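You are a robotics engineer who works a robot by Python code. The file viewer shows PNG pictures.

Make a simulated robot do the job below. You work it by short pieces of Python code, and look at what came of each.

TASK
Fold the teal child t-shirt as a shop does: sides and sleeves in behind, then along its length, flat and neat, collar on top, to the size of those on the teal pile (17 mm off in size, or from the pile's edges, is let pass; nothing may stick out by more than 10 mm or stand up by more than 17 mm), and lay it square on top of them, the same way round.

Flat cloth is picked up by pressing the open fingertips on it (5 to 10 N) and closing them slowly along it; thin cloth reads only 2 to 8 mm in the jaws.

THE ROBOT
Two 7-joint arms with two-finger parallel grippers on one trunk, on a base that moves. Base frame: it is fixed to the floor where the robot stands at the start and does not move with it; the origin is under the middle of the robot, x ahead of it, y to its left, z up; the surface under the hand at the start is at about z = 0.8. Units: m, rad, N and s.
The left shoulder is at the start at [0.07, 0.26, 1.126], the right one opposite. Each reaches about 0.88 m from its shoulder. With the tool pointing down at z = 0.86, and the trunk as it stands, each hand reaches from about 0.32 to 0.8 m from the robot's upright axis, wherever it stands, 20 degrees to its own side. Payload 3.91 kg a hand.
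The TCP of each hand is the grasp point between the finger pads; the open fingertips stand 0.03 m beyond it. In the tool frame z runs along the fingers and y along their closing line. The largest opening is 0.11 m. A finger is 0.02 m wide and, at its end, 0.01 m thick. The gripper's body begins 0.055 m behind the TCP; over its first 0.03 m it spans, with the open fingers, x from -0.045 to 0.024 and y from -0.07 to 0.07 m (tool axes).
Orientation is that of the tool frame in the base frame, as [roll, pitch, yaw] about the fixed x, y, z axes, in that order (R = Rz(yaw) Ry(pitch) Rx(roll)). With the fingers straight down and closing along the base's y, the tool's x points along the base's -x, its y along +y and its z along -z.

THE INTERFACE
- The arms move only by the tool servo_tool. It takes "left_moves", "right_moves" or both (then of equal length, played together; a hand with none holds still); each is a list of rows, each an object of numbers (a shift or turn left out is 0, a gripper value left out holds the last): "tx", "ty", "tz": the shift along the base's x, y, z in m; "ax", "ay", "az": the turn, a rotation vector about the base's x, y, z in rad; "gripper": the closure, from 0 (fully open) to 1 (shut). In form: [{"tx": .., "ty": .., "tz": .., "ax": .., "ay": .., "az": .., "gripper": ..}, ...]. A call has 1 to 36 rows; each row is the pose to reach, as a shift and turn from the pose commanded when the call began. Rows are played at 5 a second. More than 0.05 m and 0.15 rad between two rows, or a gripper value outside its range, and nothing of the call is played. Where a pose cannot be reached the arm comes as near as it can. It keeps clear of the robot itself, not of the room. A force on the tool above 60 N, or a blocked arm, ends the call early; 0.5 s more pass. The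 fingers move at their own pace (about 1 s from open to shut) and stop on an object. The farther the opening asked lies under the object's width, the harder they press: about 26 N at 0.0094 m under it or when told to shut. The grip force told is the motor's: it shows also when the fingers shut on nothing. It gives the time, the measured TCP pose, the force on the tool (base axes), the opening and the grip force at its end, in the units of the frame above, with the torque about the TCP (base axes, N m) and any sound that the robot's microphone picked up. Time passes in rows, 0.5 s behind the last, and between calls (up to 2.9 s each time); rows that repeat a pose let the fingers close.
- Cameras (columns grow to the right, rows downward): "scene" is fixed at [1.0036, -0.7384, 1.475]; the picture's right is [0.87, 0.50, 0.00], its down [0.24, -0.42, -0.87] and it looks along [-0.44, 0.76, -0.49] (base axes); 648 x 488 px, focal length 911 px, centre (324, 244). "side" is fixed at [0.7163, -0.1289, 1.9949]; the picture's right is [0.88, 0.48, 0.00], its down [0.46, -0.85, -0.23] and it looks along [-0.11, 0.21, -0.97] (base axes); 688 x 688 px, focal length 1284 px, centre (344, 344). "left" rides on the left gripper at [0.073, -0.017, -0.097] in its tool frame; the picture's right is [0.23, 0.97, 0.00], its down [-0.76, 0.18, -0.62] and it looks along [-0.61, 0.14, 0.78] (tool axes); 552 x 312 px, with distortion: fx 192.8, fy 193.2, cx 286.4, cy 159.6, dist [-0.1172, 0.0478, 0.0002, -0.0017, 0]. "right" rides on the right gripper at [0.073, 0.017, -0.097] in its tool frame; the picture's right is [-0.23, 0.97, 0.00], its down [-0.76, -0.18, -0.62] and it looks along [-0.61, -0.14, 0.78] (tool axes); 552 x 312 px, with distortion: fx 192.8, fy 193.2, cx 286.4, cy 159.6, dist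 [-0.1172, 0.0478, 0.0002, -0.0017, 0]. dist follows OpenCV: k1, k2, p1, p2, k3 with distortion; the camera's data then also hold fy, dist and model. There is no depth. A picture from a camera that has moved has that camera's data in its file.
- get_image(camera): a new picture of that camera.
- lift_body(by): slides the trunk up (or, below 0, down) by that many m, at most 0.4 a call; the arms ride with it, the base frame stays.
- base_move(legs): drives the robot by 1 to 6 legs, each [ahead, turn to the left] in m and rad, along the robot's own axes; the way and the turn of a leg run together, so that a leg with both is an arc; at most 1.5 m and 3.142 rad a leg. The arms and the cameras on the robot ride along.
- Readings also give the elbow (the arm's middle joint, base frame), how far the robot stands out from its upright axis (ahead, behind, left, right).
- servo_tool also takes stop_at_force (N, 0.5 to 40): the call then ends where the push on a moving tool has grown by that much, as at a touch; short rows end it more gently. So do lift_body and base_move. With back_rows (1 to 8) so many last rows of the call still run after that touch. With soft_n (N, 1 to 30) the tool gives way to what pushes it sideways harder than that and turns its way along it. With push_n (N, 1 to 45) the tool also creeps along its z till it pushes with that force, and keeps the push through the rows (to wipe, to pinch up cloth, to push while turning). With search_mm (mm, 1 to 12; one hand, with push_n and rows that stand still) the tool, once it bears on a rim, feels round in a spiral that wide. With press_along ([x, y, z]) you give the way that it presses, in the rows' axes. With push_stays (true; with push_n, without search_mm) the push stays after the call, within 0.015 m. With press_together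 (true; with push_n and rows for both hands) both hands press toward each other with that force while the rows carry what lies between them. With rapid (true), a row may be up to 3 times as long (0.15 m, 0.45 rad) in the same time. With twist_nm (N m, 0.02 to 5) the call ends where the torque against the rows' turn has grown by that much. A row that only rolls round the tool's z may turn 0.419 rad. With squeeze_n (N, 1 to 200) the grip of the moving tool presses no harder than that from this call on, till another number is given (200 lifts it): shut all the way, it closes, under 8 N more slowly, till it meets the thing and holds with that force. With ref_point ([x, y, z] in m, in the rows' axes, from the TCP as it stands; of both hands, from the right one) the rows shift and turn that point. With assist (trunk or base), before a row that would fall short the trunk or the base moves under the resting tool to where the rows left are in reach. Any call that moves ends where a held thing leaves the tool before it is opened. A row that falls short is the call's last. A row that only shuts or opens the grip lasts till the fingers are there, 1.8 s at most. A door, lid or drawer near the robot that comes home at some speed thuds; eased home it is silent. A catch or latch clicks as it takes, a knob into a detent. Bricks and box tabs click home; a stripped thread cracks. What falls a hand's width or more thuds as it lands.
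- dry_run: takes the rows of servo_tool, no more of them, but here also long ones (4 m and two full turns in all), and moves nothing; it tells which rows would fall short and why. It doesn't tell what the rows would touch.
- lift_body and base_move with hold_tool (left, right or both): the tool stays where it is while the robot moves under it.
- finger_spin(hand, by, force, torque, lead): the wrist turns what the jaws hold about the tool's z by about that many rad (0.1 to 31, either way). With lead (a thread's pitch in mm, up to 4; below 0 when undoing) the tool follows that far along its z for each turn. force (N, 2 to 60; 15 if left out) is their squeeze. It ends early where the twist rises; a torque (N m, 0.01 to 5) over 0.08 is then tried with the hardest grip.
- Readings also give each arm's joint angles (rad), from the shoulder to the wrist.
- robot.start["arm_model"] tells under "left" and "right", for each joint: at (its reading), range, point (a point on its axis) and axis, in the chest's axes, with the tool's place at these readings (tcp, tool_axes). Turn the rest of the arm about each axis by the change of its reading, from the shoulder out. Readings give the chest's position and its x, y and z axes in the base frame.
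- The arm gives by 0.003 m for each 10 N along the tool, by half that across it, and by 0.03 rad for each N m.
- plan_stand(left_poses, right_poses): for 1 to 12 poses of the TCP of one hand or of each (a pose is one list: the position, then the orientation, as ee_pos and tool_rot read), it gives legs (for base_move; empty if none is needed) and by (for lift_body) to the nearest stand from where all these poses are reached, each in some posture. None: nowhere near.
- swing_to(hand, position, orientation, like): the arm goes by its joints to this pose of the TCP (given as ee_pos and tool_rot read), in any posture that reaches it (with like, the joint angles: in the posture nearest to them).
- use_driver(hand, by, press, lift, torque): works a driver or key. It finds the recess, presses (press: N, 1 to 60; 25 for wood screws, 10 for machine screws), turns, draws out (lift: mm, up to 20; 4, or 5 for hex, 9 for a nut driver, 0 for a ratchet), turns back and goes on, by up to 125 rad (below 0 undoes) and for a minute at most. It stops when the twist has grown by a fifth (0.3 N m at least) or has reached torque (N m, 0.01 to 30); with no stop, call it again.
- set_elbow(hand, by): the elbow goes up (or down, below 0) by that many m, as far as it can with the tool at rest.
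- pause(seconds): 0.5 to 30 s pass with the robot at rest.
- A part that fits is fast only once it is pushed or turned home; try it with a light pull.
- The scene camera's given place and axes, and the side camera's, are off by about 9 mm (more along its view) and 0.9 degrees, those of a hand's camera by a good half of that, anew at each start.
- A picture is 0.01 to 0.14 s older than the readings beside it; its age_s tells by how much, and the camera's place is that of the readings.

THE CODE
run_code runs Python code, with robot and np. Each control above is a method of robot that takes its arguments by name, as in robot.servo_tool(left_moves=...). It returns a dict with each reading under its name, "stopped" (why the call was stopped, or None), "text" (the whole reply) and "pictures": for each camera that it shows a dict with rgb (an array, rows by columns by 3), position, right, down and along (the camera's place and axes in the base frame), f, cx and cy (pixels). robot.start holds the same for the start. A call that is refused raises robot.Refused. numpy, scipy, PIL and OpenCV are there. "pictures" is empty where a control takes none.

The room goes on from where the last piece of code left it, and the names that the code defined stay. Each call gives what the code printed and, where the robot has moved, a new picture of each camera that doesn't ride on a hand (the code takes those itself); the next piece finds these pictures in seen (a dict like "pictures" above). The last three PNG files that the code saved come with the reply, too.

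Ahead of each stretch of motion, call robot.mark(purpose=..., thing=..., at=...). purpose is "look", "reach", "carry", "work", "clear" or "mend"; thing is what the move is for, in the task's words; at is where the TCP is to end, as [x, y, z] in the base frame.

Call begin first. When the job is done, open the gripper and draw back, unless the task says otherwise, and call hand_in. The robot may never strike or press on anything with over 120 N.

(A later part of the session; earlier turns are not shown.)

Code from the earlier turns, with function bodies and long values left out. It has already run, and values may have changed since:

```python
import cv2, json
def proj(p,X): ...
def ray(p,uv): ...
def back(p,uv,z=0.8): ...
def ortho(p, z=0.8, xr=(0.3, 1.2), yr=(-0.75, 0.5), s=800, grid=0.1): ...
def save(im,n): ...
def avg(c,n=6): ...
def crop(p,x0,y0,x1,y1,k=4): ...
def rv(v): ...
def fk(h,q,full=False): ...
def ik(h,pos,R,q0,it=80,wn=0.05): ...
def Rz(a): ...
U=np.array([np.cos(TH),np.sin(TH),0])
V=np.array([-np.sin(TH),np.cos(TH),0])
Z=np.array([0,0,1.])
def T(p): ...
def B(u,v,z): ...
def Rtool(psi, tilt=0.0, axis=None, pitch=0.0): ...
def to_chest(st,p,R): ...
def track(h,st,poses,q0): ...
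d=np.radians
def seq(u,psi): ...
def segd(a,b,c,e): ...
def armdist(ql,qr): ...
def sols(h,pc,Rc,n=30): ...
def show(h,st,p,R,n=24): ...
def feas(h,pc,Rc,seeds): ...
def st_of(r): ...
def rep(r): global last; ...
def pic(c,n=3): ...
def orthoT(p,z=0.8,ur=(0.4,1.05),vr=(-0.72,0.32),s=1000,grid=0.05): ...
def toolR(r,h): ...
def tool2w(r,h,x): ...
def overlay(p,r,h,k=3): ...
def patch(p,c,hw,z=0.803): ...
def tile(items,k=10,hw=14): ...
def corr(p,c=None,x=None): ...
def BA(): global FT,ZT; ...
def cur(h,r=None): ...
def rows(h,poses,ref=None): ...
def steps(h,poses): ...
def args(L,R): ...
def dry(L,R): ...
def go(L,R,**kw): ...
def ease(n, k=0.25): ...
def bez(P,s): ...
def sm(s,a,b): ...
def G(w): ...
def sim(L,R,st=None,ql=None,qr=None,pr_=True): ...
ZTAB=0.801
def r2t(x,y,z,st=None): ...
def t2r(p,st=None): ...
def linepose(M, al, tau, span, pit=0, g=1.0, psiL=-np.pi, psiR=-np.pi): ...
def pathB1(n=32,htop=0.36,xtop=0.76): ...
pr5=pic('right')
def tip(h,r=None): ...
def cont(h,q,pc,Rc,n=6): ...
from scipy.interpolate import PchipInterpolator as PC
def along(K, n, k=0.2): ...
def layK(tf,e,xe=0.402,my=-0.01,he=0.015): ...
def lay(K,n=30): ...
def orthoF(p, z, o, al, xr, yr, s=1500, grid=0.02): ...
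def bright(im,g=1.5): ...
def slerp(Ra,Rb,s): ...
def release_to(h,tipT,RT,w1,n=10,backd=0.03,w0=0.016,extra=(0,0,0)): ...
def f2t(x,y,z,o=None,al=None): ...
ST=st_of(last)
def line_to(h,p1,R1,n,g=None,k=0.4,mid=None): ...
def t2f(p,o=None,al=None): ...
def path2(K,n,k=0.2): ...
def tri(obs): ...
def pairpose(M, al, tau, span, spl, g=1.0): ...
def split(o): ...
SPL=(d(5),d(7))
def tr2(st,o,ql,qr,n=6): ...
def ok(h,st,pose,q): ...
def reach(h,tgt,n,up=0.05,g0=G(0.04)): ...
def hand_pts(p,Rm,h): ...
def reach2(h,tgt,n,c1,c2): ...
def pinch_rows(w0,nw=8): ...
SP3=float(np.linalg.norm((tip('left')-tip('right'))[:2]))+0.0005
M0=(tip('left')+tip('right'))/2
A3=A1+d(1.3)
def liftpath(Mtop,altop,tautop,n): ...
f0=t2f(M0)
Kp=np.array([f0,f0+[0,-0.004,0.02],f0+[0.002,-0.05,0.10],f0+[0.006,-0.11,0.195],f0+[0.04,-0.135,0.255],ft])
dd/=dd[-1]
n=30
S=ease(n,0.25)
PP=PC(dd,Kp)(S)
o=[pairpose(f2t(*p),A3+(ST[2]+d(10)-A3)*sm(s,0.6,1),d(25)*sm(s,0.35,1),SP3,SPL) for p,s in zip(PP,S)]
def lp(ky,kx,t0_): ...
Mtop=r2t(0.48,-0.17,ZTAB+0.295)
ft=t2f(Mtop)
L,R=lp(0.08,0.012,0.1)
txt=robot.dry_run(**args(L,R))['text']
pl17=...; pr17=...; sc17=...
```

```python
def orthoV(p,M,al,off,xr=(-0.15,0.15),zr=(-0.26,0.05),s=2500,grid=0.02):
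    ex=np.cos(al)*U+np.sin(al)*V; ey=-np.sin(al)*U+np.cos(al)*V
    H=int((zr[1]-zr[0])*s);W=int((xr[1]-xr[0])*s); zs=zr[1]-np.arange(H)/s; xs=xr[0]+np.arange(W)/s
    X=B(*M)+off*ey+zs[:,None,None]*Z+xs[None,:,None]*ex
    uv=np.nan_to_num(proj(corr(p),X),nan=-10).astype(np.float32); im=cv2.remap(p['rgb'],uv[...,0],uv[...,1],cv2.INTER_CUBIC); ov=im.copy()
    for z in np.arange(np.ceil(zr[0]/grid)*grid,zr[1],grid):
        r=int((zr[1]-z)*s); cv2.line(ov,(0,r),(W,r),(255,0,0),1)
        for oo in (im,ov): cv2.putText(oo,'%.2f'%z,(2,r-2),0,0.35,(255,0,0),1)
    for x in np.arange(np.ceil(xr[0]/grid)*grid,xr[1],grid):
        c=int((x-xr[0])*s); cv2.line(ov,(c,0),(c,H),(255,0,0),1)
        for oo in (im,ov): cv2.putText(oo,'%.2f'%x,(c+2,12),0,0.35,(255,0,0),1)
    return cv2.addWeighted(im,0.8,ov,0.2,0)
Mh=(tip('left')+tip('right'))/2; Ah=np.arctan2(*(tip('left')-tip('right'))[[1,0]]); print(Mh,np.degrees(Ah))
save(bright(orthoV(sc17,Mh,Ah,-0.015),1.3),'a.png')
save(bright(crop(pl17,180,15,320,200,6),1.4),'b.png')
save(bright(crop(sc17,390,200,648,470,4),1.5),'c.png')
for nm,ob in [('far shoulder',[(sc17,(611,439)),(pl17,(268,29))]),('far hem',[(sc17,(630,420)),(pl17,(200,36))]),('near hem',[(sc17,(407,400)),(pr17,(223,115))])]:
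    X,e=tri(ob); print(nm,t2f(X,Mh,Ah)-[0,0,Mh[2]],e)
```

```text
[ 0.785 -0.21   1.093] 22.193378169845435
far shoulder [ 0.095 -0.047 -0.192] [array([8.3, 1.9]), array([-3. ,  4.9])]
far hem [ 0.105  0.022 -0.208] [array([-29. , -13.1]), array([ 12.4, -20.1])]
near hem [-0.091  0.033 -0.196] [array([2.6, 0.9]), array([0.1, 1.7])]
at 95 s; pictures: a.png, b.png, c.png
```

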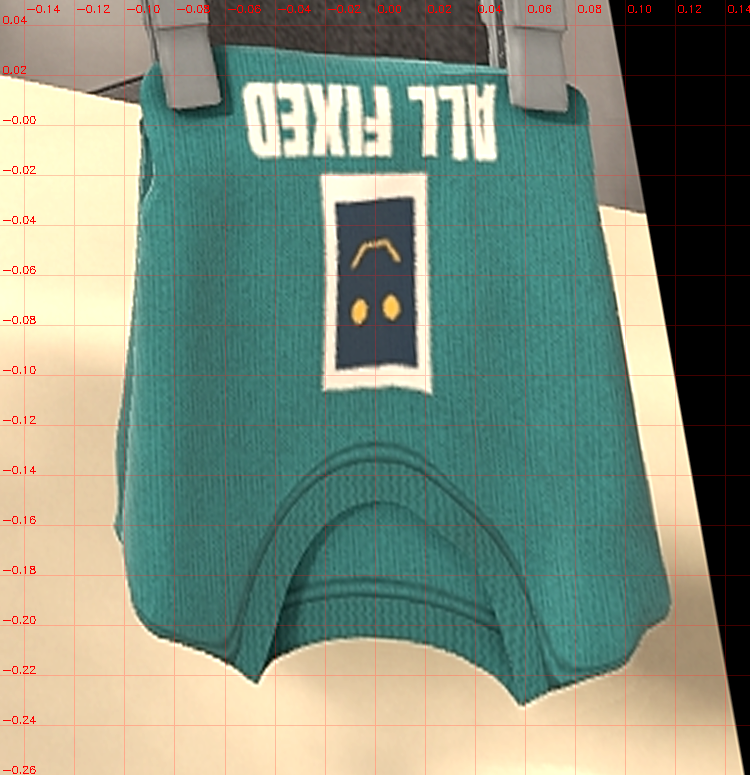

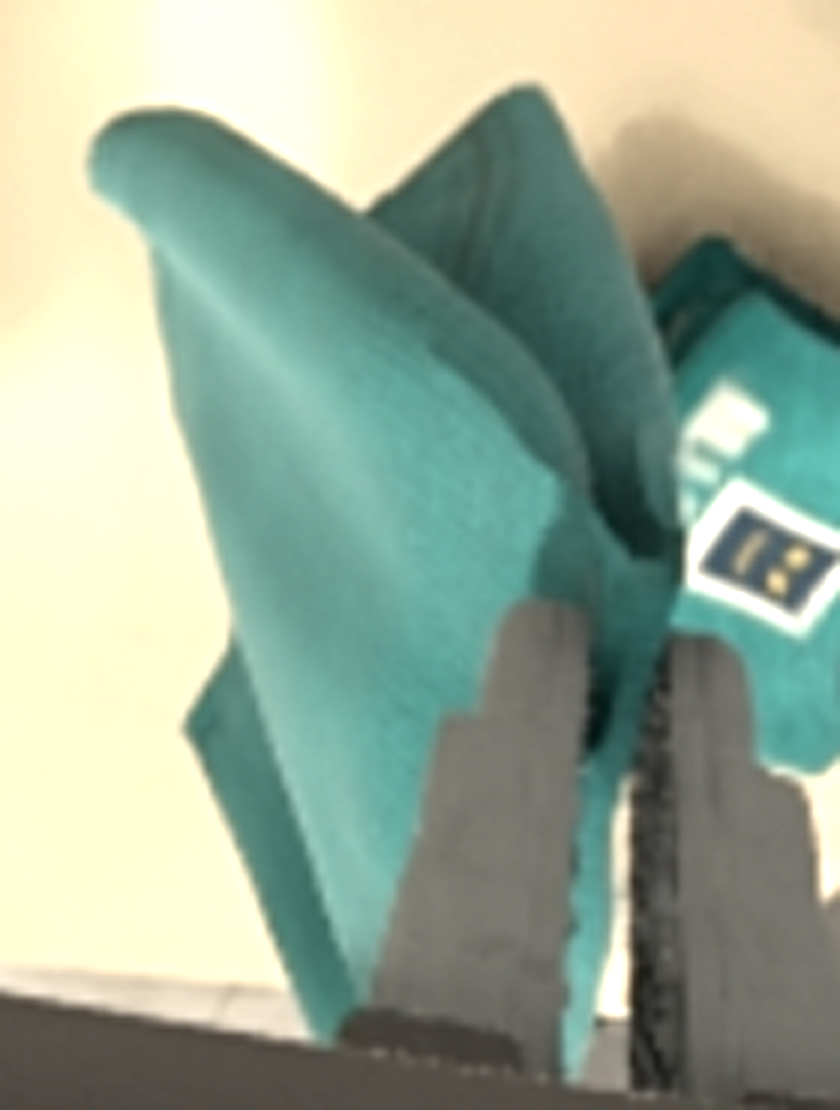

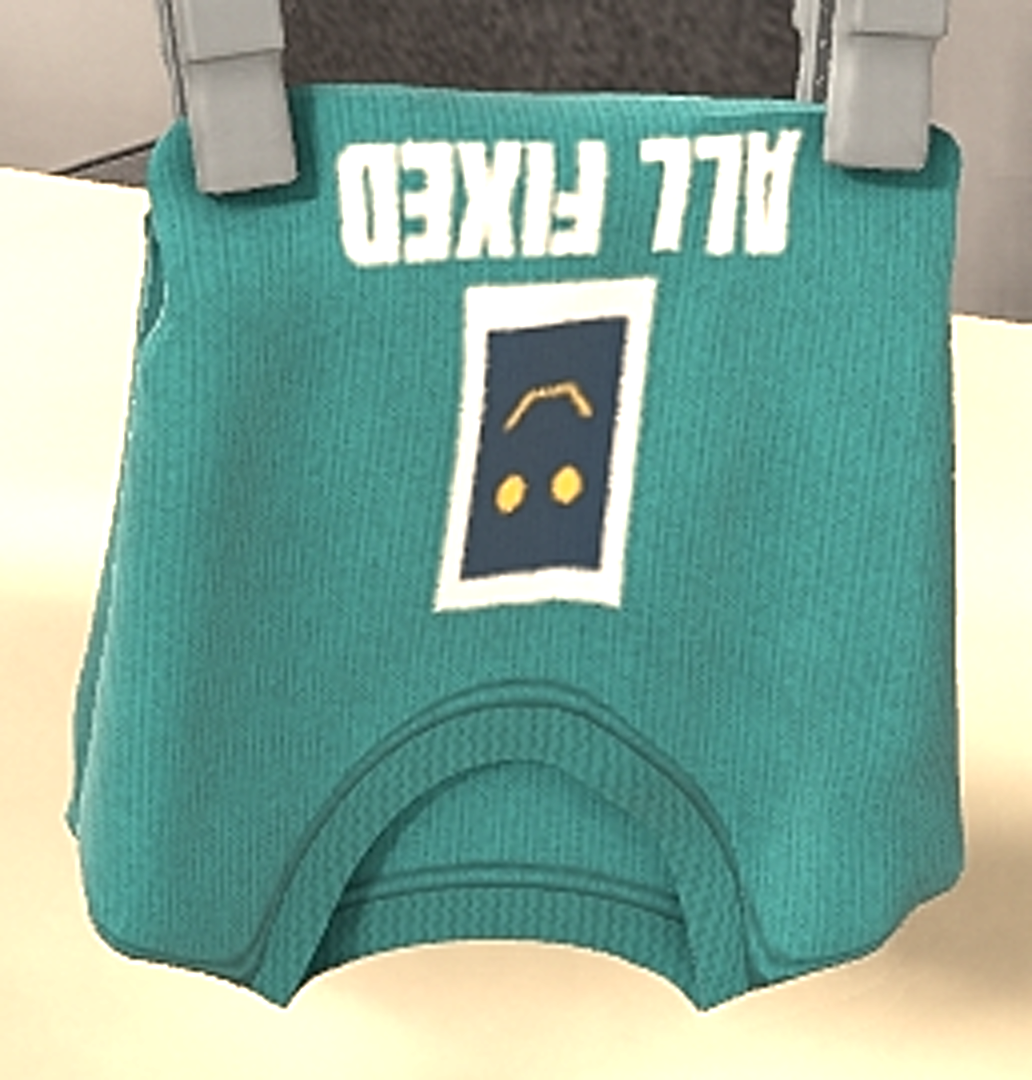

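```python
Mh=(tip('left')+tip('right'))/2; fh=t2f(Mh)
def pairpath(Kp,n,k=0.25,span=None,spl=None,g=None,fr=None):
    # Kp rows: x,y,z (frame O1 or table), al, tau(deg)
    Kp=np.array(Kp,float); dd=np.r_[0,np.cumsum(np.linalg.norm(np.diff(Kp[:,:3],axis=0),axis=1)+0.001*np.abs(np.diff(Kp[:,4])))]; dd/=dd[-1]
    PP=PC(dd,Kp)(ease(n,k)); fr=fr or (lambda p:f2t(*p))
    return split([pairpose(fr(p[:3]),p[3],d(p[4]),span or SP3,spl or SPL,g) for p in PP])
Kp=[(*fh,ST[2]+d(10),25),(0.12,-0.05,1.06,A3+d(2),6),(0.088,-0.017,1.035,A3,0),(0.085,-0.015,1.01,A3,0),(0.085,-0.015,0.975,A3,0)]
L,R=pairpath(Kp,24,0.3)
txt=robot.dry_run(**args(L,R))['text']; print(txt,steps('left',L),steps('right',R))
if 'every row is in reach' in txt:
    robot.mark(purpose='mend',thing='teal child t-shirt, side fold opened while hanging',at=B(*f2t(0.155,-0.015,0.84)).tolist())
    r=go(L,R)
    pl18=pic('left');pr18=pic('right');sd18=pic('side');sc18=pic('scene')
    save(crop(pl18,0,0,552,220,2),'a.png');save(crop(pr18,0,0,552,220,2),'b.png')
```

```text
every row is in reach (np.float64(0.015298962429315777), 0.03881158279720913) (np.float64(0.016390809288082286), 0.038811582797209115)
t=99.8 stopped=None stand [ 0.28  -0.142  0.207  1.351]
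  left T [ 0.706 -0.055  1.005] rot [3.14, 0.089, 0.445] F [-0.1, 0.0, -0.2] w 0.0078 g 2.9 q [ 1.65 -0.04 -1.99  1.7  -1.13  0.11  0.18]
  right T [ 0.564 -0.089  1.005] rot [-3.136, -0.12, 0.445] F [0.2, -0.3, -0.2] w 0.007 g 20.5 q [ 1.69 -0.3  -2.04  2.25 -1.19 -0.3   0.9 ]
at 100 s; pictures: scene, side, a.png, b.png
```

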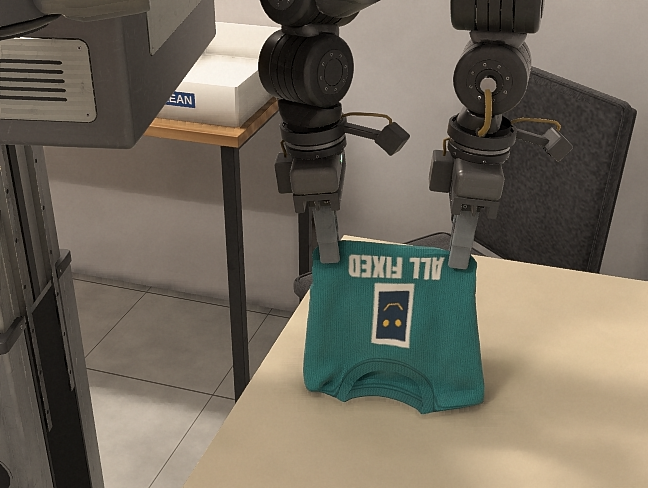

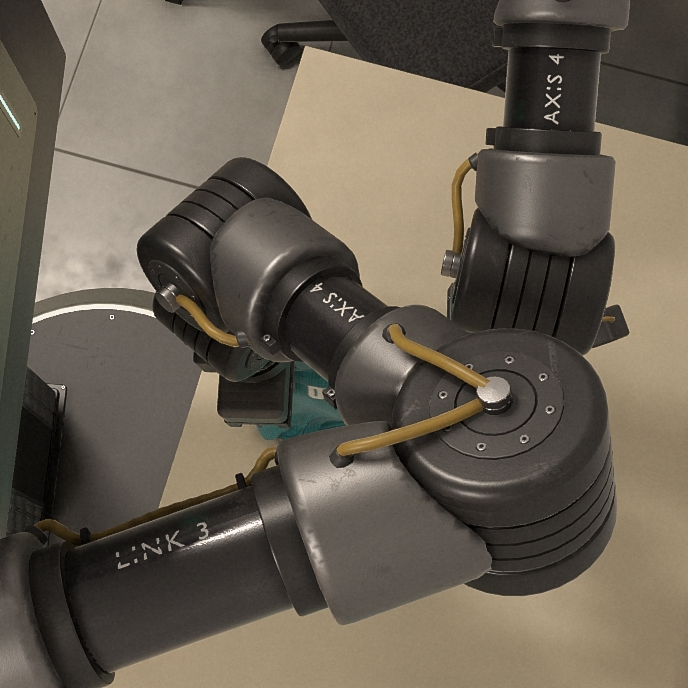

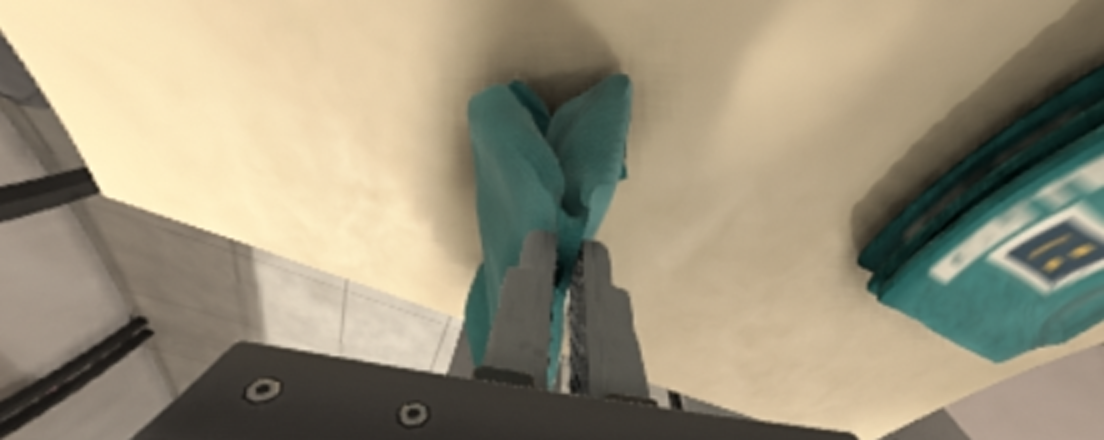

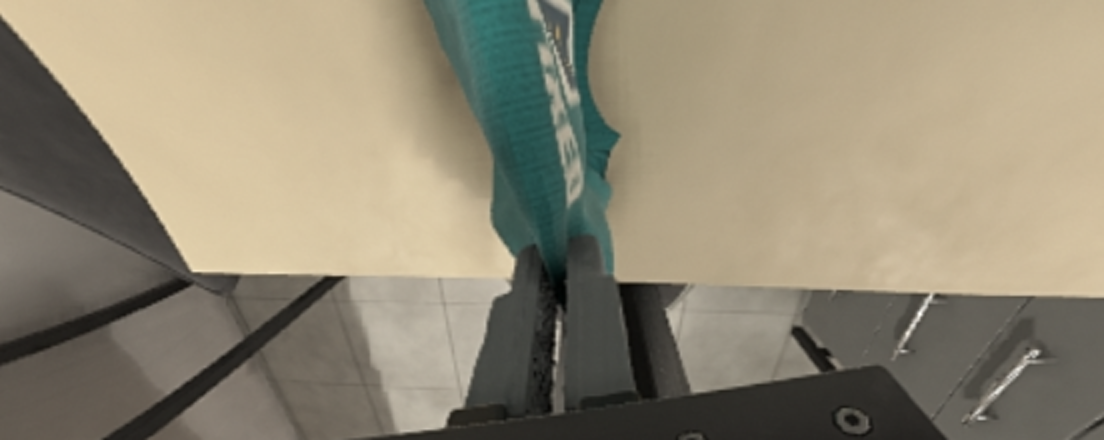

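```python
save(bright(crop(pl18,215,20,335,190,7),1.5),'a.png')
save(bright(crop(pr18,200,0,330,150,7),1.5),'b.png')
save(bright(crop(sc18,290,230,500,430,5),1.5),'c.png')
print(t2f(T(back(corr(pl18),[(234,52),(256,41),(314,37),(313,89),(232,165)],0.805)).T.T[0]))
for uv in [(234,52),(256,41),(314,37),(313,89),(232,165)]: print(uv,t2f(T(back(corr(pl18),uv,0.805))[0]))
for uv in [(245,105),(310,68),(305,95)]: print(uv,t2f(T(back(corr(pr18),uv,0.805))[0]))
```

```text
[0.153 0.062 0.805]
(234, 52) [0.153 0.062 0.805]
(256, 41) [0.174 0.034 0.805]
(314, 37) [ 0.198 -0.041  0.805]
(313, 89) [ 0.128 -0.063  0.805]
(232, 165) [-0.076  0.05   0.805]
(245, 105) [-0.     0.057  0.805]
(310, 68) [ 0.035 -0.052  0.805]
(305, 95) [-0.003 -0.039  0.805]
at 100 s; pictures: a.png, b.png, c.png
```

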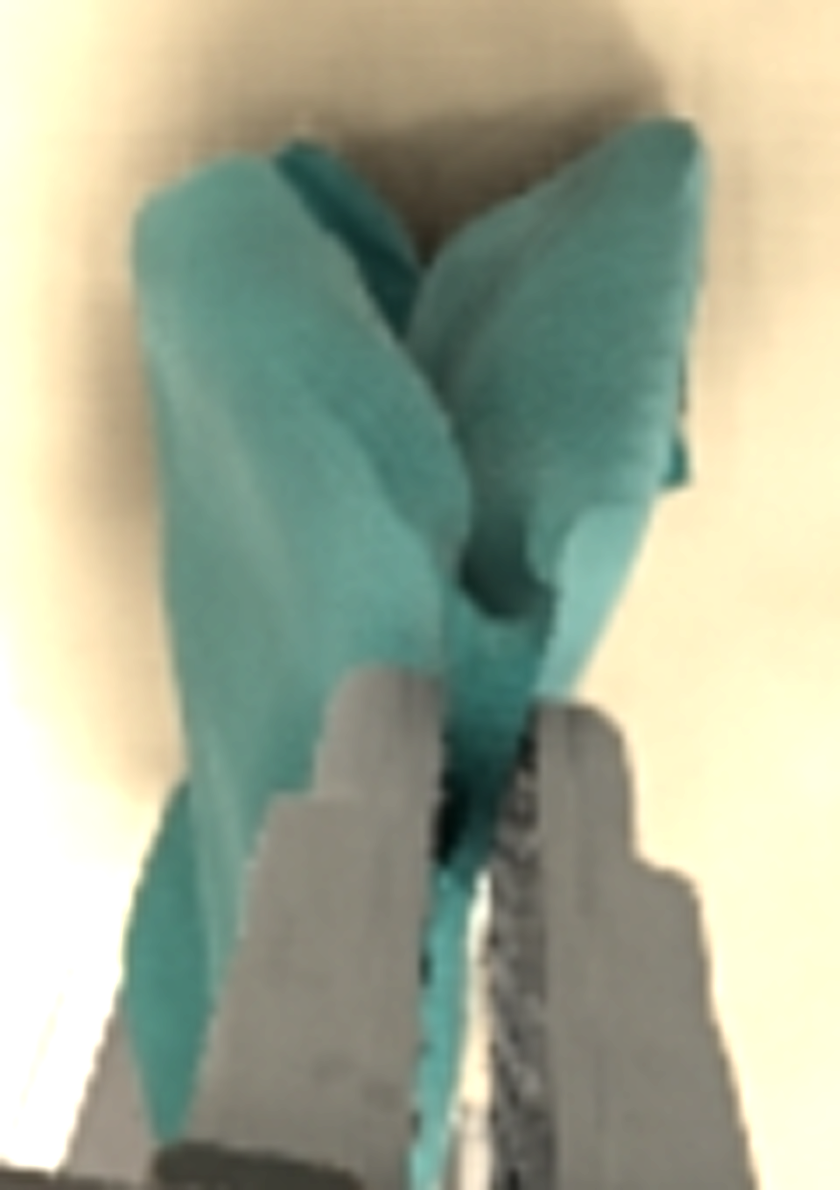

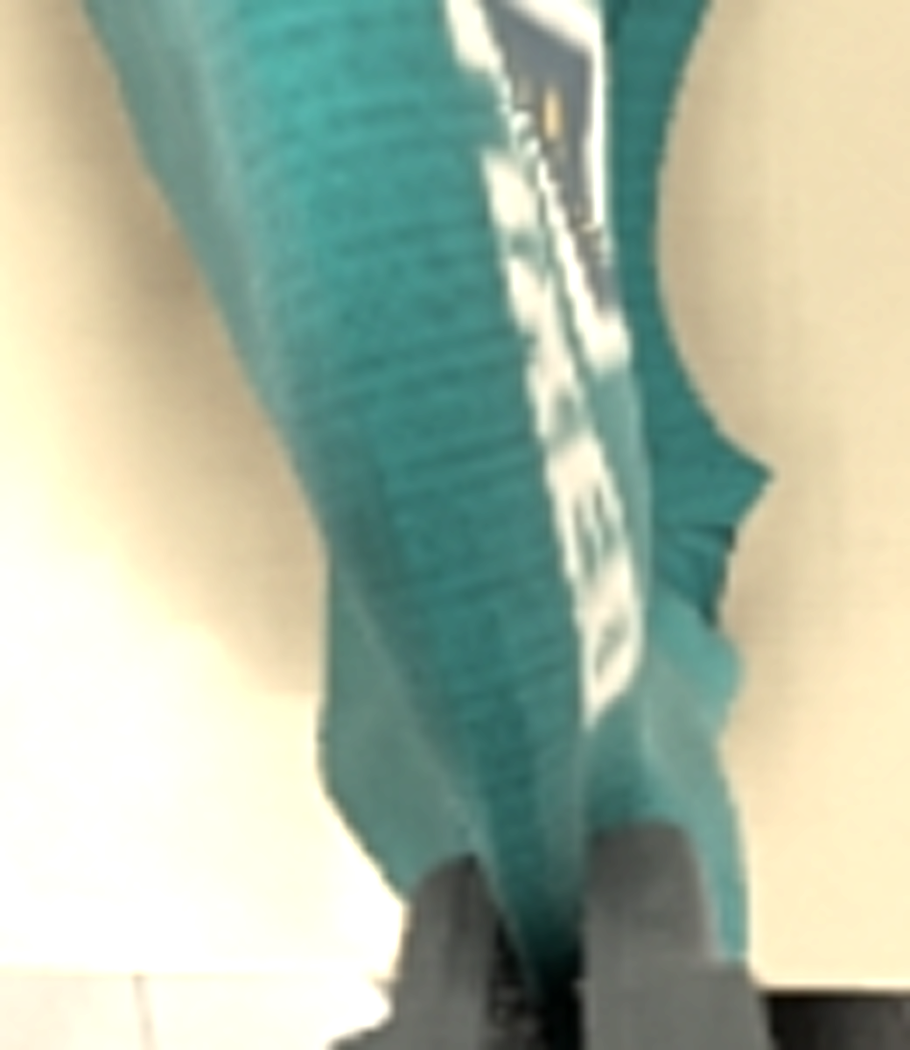

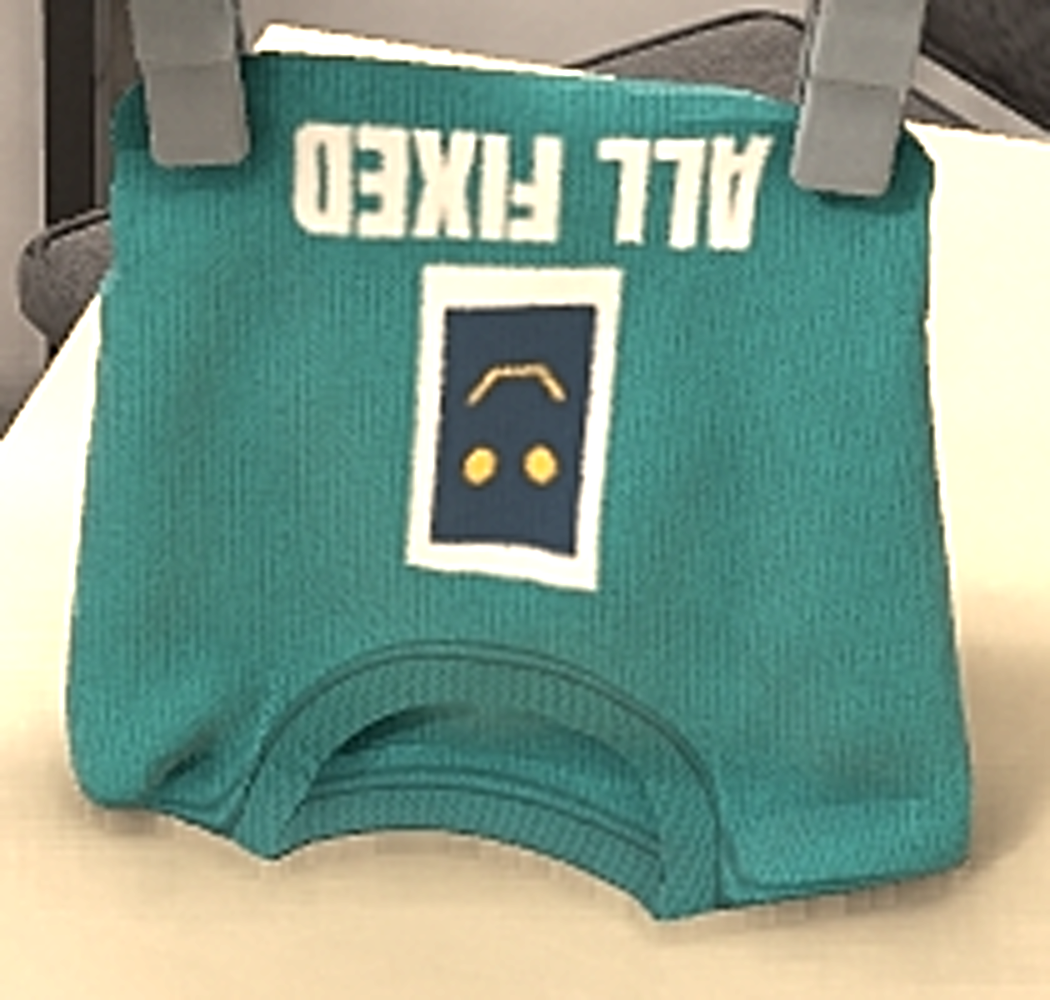

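```python
fh=t2f((tip('left')+tip('right'))/2)
Kp=[(*fh,A3,0),(0.086,-0.045,0.976,A3,0),(0.087,-0.078,0.973,A3,0)]
L,R=pairpath(Kp,8,0.4)
txt=robot.dry_run(**args(L,R))['text']; print(txt,steps('left',L),steps('right',R))
if 'every row is in reach' in txt:
    r=go(L,R)
    pl19=pic('left');pr19=pic('right');sc19=pic('scene')
    save(bright(crop(pl19,175,10,355,190,6),1.5),'a.png')
    save(bright(crop(pr19,170,0,340,150,6),1.5),'b.png')
    save(bright(crop(sc19,280,230,510,460,5),1.5),'c.png')
```

```text
every row is in reach (np.float64(0.011746693956881164), 0.0024858421869077734) (np.float64(0.011746693956881164), 0.006111925218773633)
t=102.2 stopped=None stand [ 0.28  -0.142  0.207  1.351]
  left T [ 0.72  -0.117  1.003] rot [3.14, 0.089, 0.445] F [0.0, -0.2, -0.2] w 0.0078 g 3.2 q [ 1.63 -0.21 -1.97  1.5  -1.14  0.17  0.17]
  right T [ 0.578 -0.15   1.003] rot [3.138, -0.129, 0.447] F [-0.1, -0.5, -0.2] w 0.007 g 20.5 q [ 1.68 -0.18 -2.11  2.41 -1.2  -0.4   0.93]
at 103 s; pictures: scene, side, a.png, b.png, c.png
```

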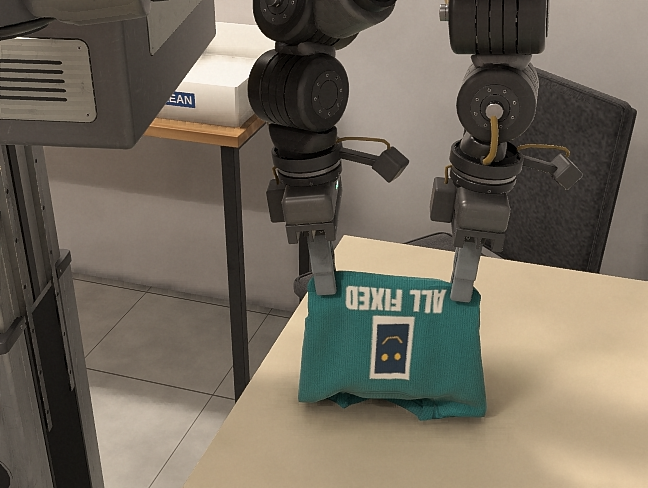

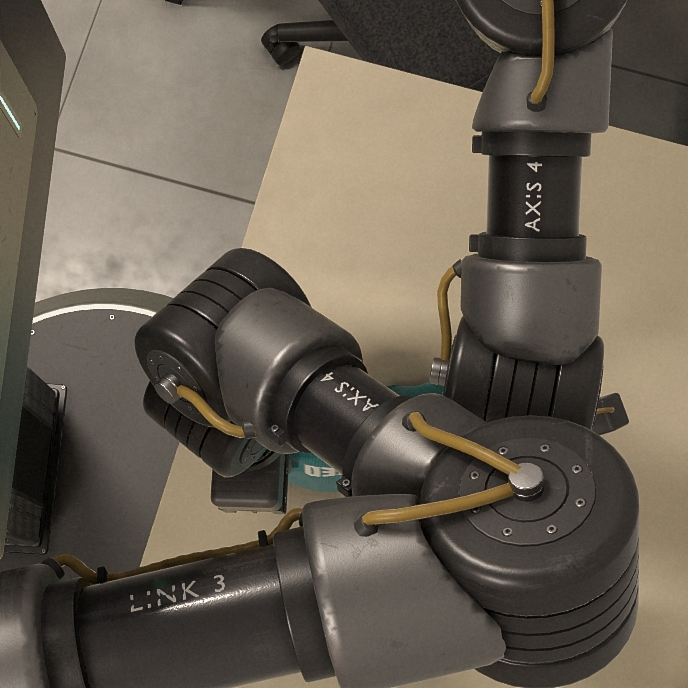

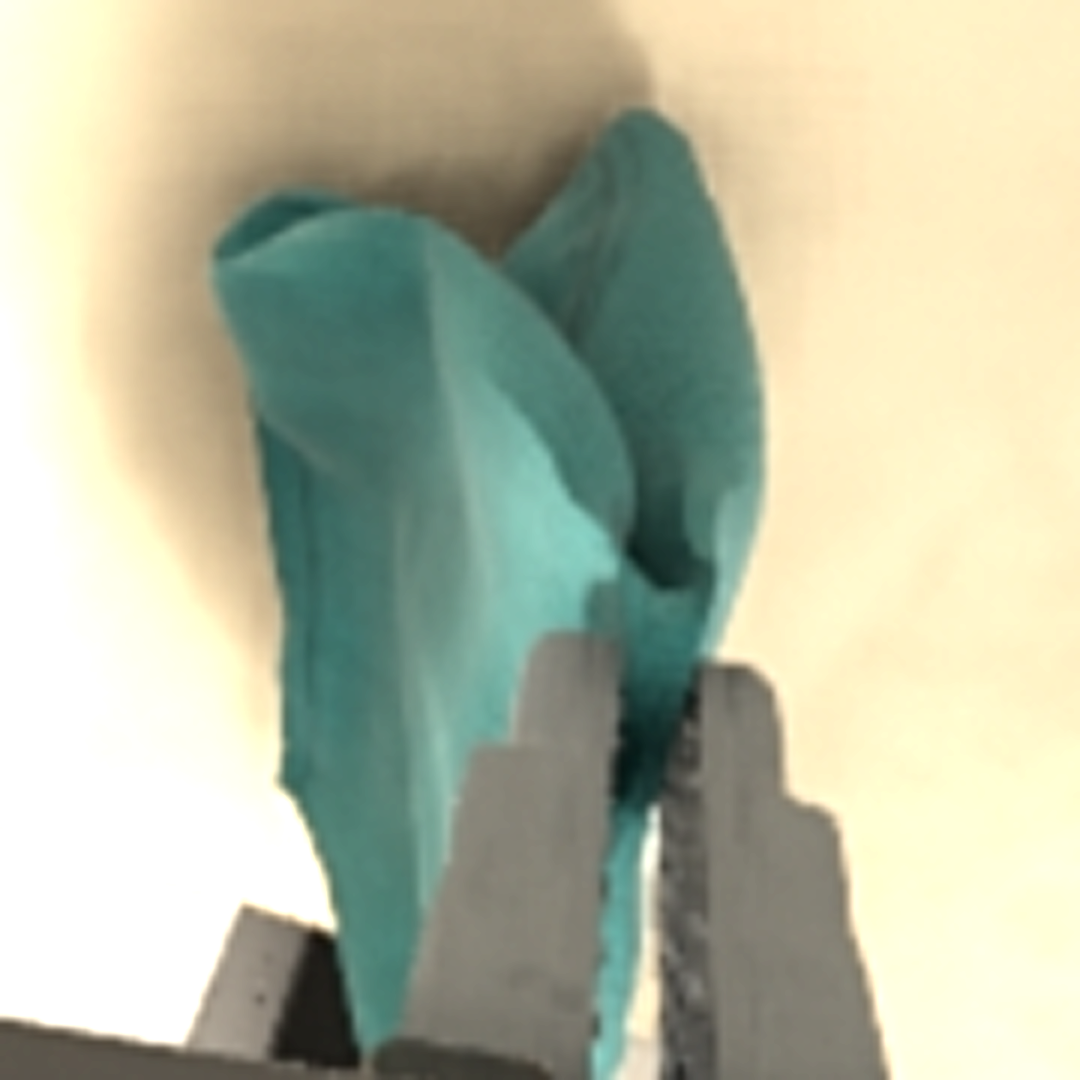

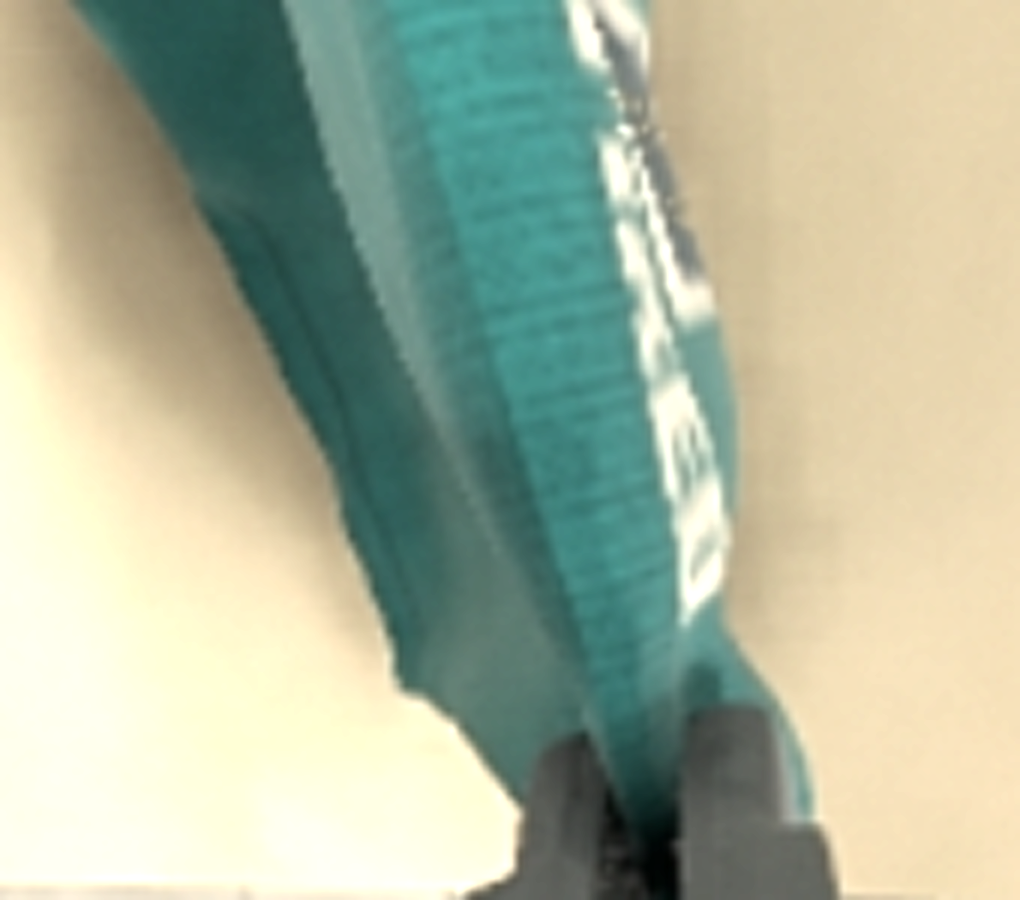

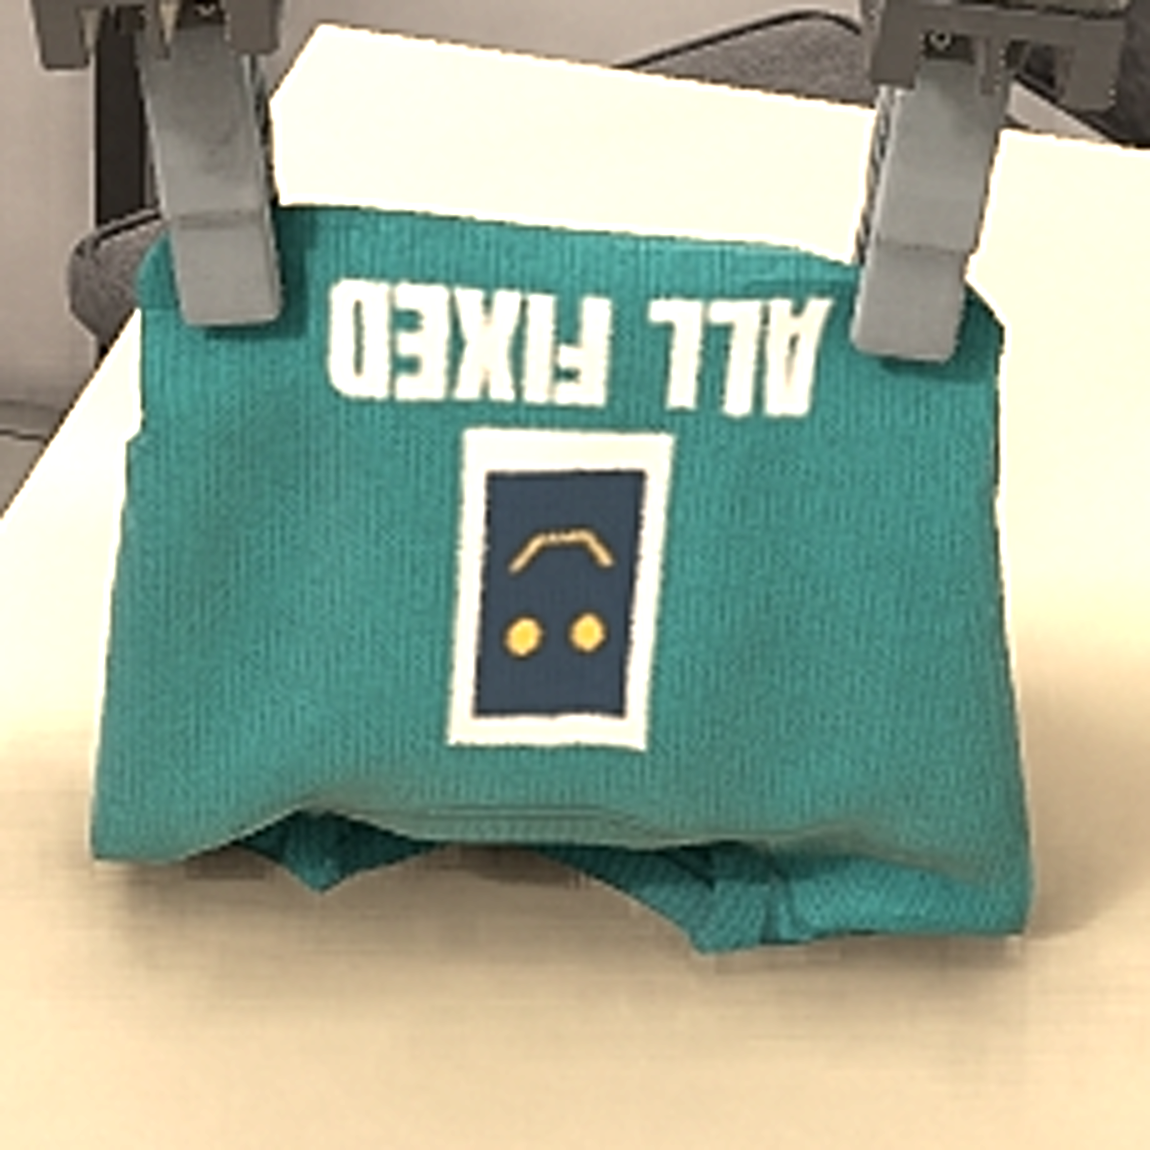

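```python
fh=t2f((tip('left')+tip('right'))/2)
Kp=[(*fh,A3,0),(0.086,-0.04,0.968,A3,0),(0.085,-0.015,0.955,A3,0),(0.085,-0.018,0.93,A3,0),(0.085,-0.024,0.895,A3,0)]
L,R=pairpath(Kp,16,0.3)
txt=robot.dry_run(**args(L,R))['text']; print(txt,steps('left',L),steps('right',R))
if 'every row is in reach' in txt:
    r=go(L,R)
    pl20=pic('left');pr20=pic('right');sc20=pic('scene')
    save(bright(crop(pl20,120,0,440,190,4),1.5),'a.png')
    save(bright(crop(pr20,120,0,440,170,4),1.5),'b.png')
    save(bright(crop(sc20,280,250,510,480,5),1.5),'c.png')
```

```text
every row is in reach (np.float64(0.012802835439575748), 0.0024858421869077734) (np.float64(0.012802835439575697), 0.008015165648077447)
t=106.1 stopped=None stand [ 0.28  -0.142  0.207  1.35 ]
  left T [ 0.707 -0.065  0.926] rot [3.14, 0.089, 0.445] F [0.0, -0.1, 0.2] w 0.0078 g 2.7 q [ 1.5  -0.1  -2.09  1.53 -1.04  0.04  0.09]
  right T [ 0.565 -0.098  0.924] rot [-3.138, -0.119, 0.436] F [-0.2, -0.6, -0.1] w 0.007 g 20.7 q [ 1.45 -0.26 -2.17  2.1  -1.21 -0.47  0.75]
at 107 s; pictures: scene, side, a.png, b.png, c.png
```

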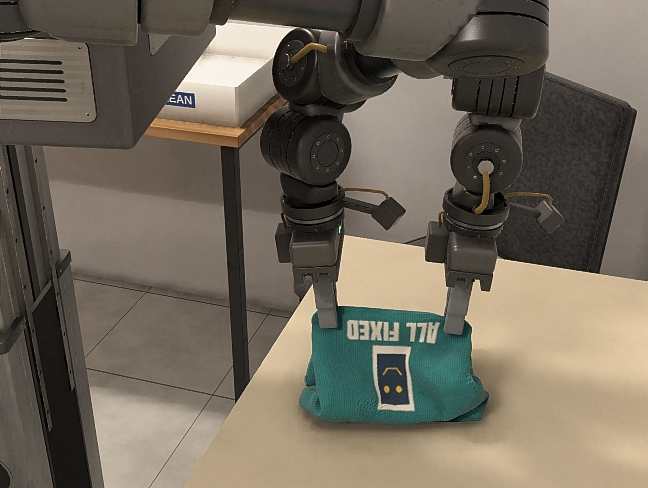

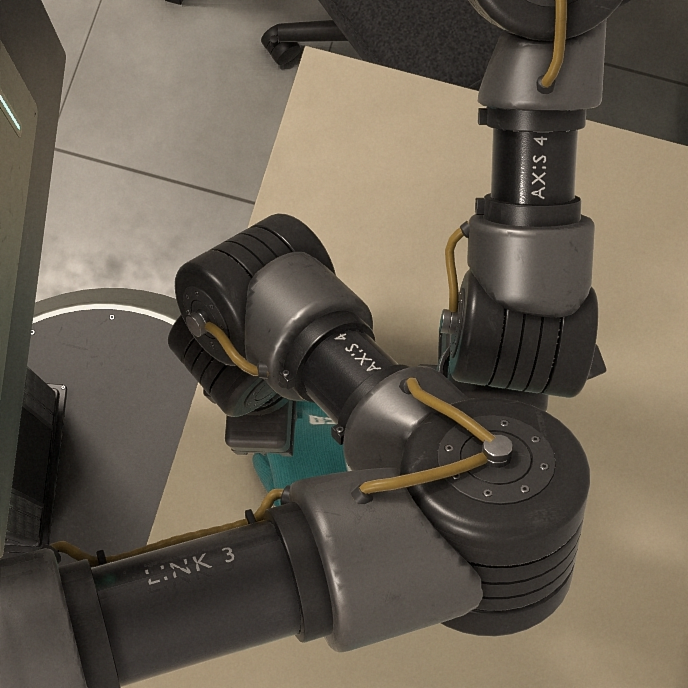

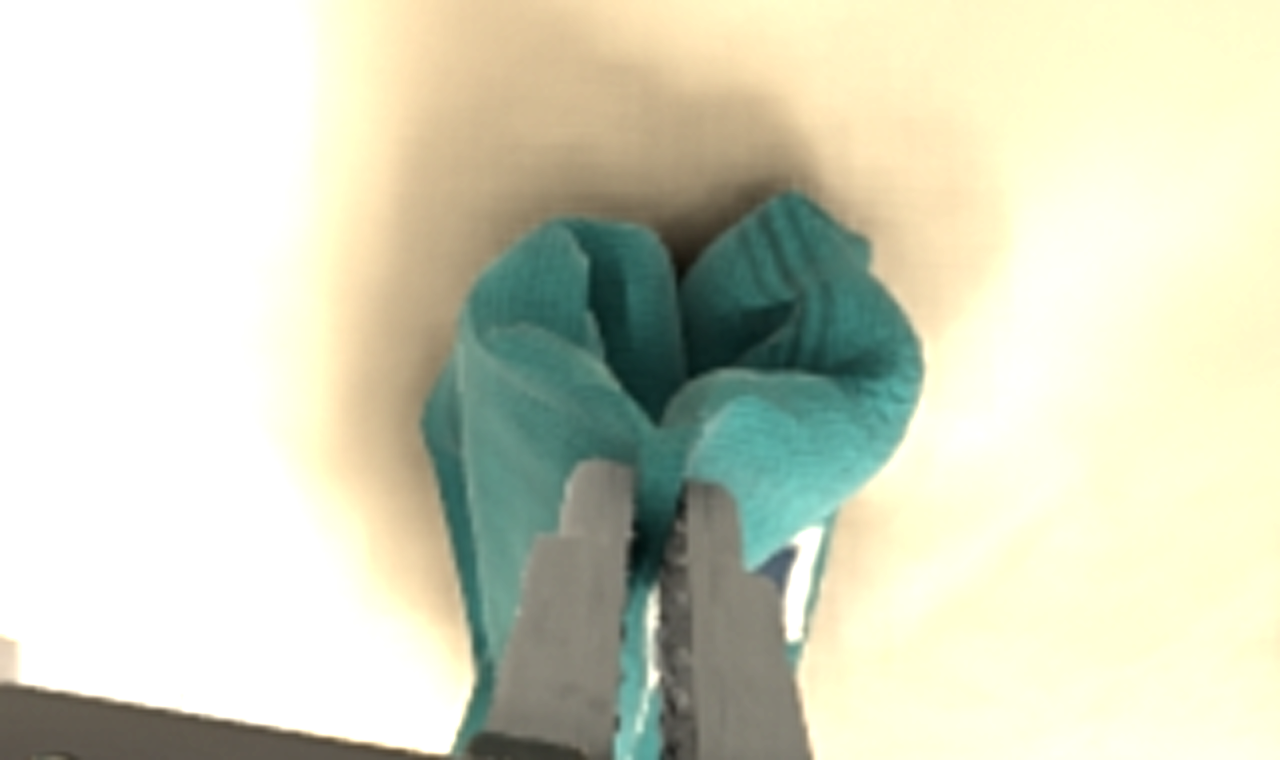

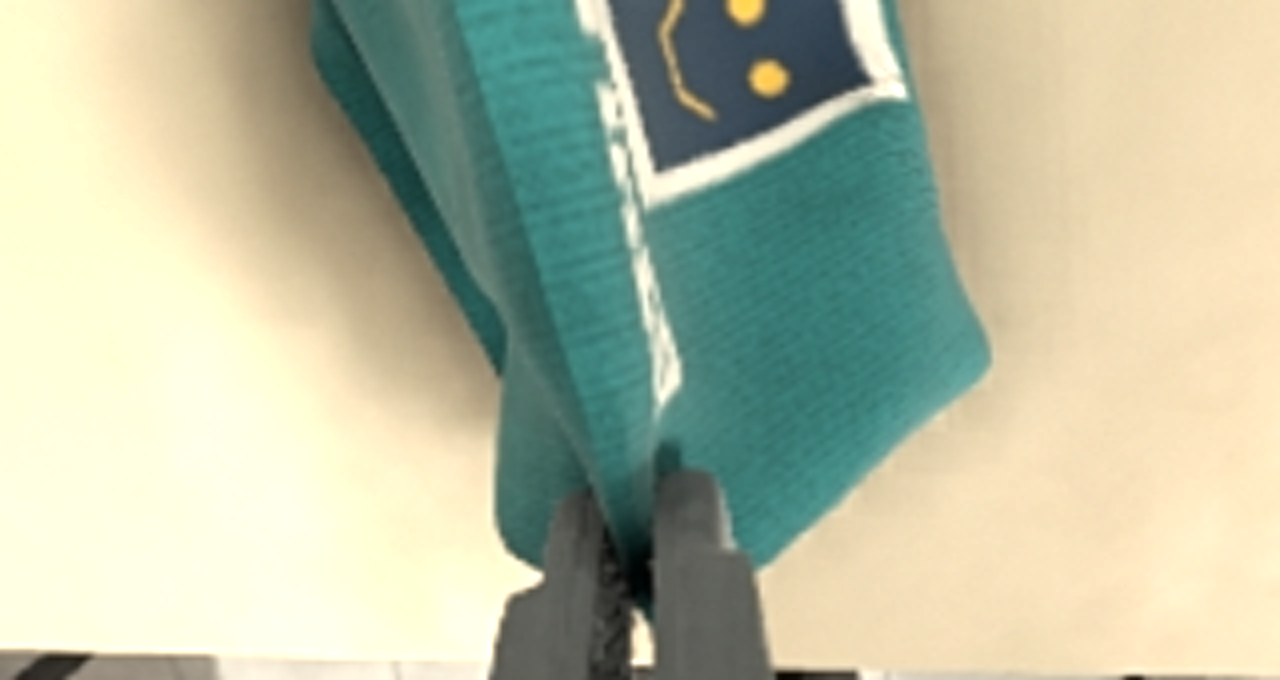

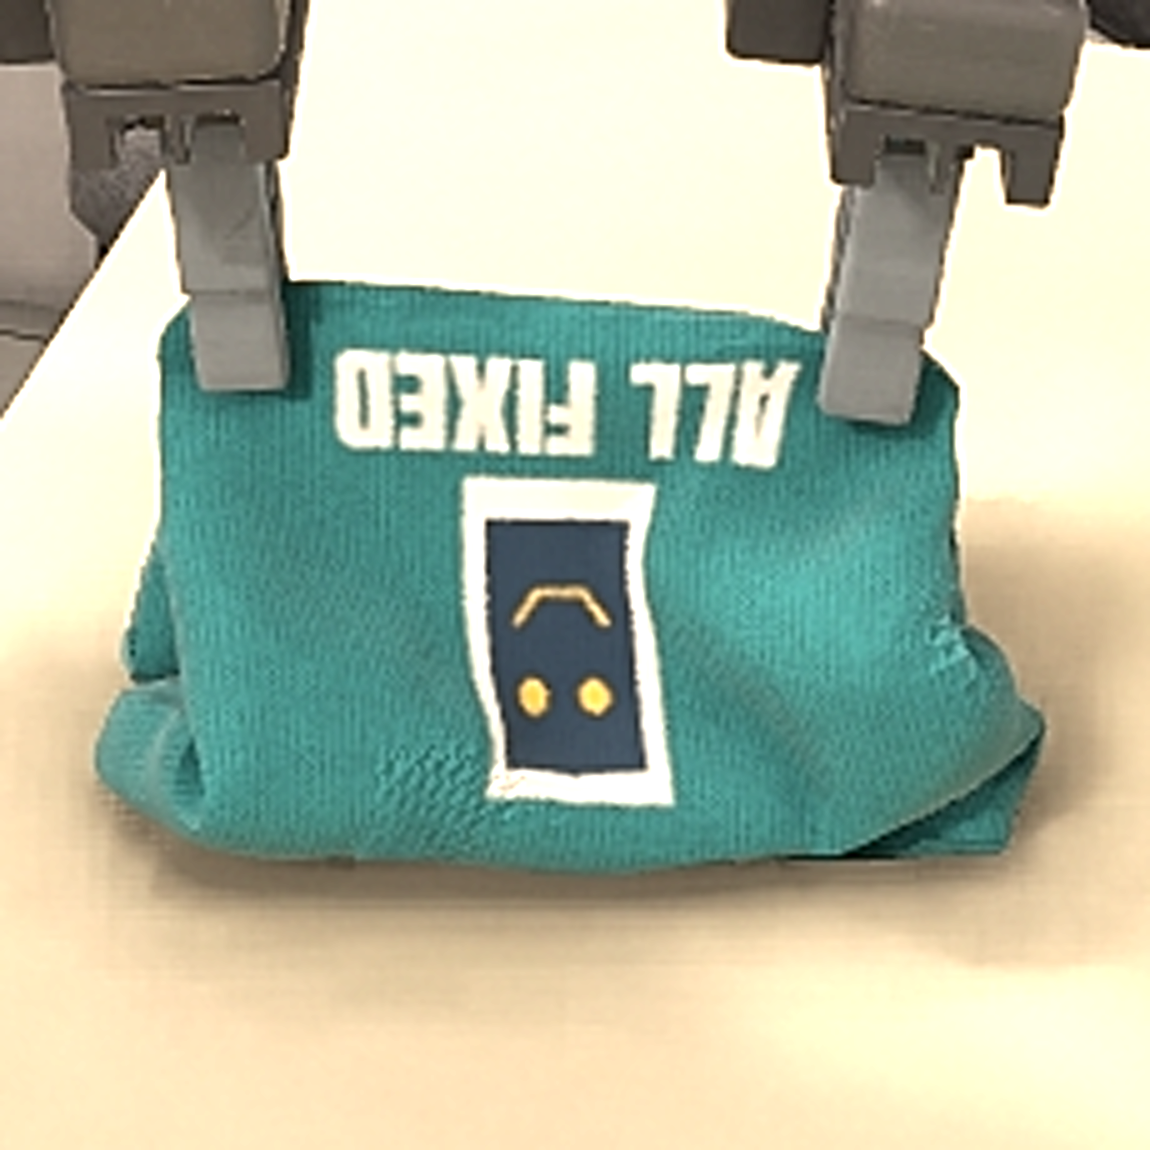

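```python
fh=t2f((tip('left')+tip('right'))/2)
Kp=[(*fh,A3,0),(0.087,-0.028,0.96,A3,2),(0.095,-0.05,1.025,A3,8),(0.12,-0.095,1.04,A3,12),(0.125,-0.115,1.03,A3,12)]
L,R=pairpath(Kp,16,0.3)
Kq=[(0.125,-0.115,1.03,A3,12),(0.125,-0.112,1.005,A3,12),(0.125,-0.085,0.975,A3,10),(0.125,0.04,0.86,A3,2),(0.125,0.072,0.828,A3,0)]
L2,R2=pairpath(Kq,18,0.25)
txt=robot.dry_run(**args(L+L2,R+R2))['text']; print(txt,steps('left',L),steps('right',R))
if 'every row is in reach' in txt:
    robot.mark(purpose='mend',thing='teal child t-shirt, lay it down doubled to open it again',at=B(*L2[-1][0]).tolist())
    r=go(L,R)
    pl21=pic('left');pr21=pic('right');sc21=pic('scene')
    save(bright(crop(pl21,120,0,440,190,4),1.5),'a.png')
    save(bright(crop(sc21,290,200,560,480,4),1.5),'c.png')
```

```text
every row is in reach (np.float64(0.01882871631061001), 0.02904539793945211) (np.float64(0.01882924925842669), 0.029045397939452093)
t=110.6 stopped=None stand [ 0.28  -0.142  0.207  1.351]
  left T [ 0.763 -0.14   1.058] rot [2.936, 0.082, 0.424] F [-0.1, -0.2, -0.1] w 0.0078 g 3.0 q [ 1.69 -0.13 -1.89  1.47 -1.04  0.22  0.08]
  right T [ 0.621 -0.172  1.06 ] rot [2.927, -0.12, 0.476] F [0.0, 0.1, 0.0] w 0.007 g 20.5 q [ 1.9  -0.15 -2.07  2.38 -1.19 -0.07  0.81]
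at 112 s; pictures: scene, side, a.png, c.png
```

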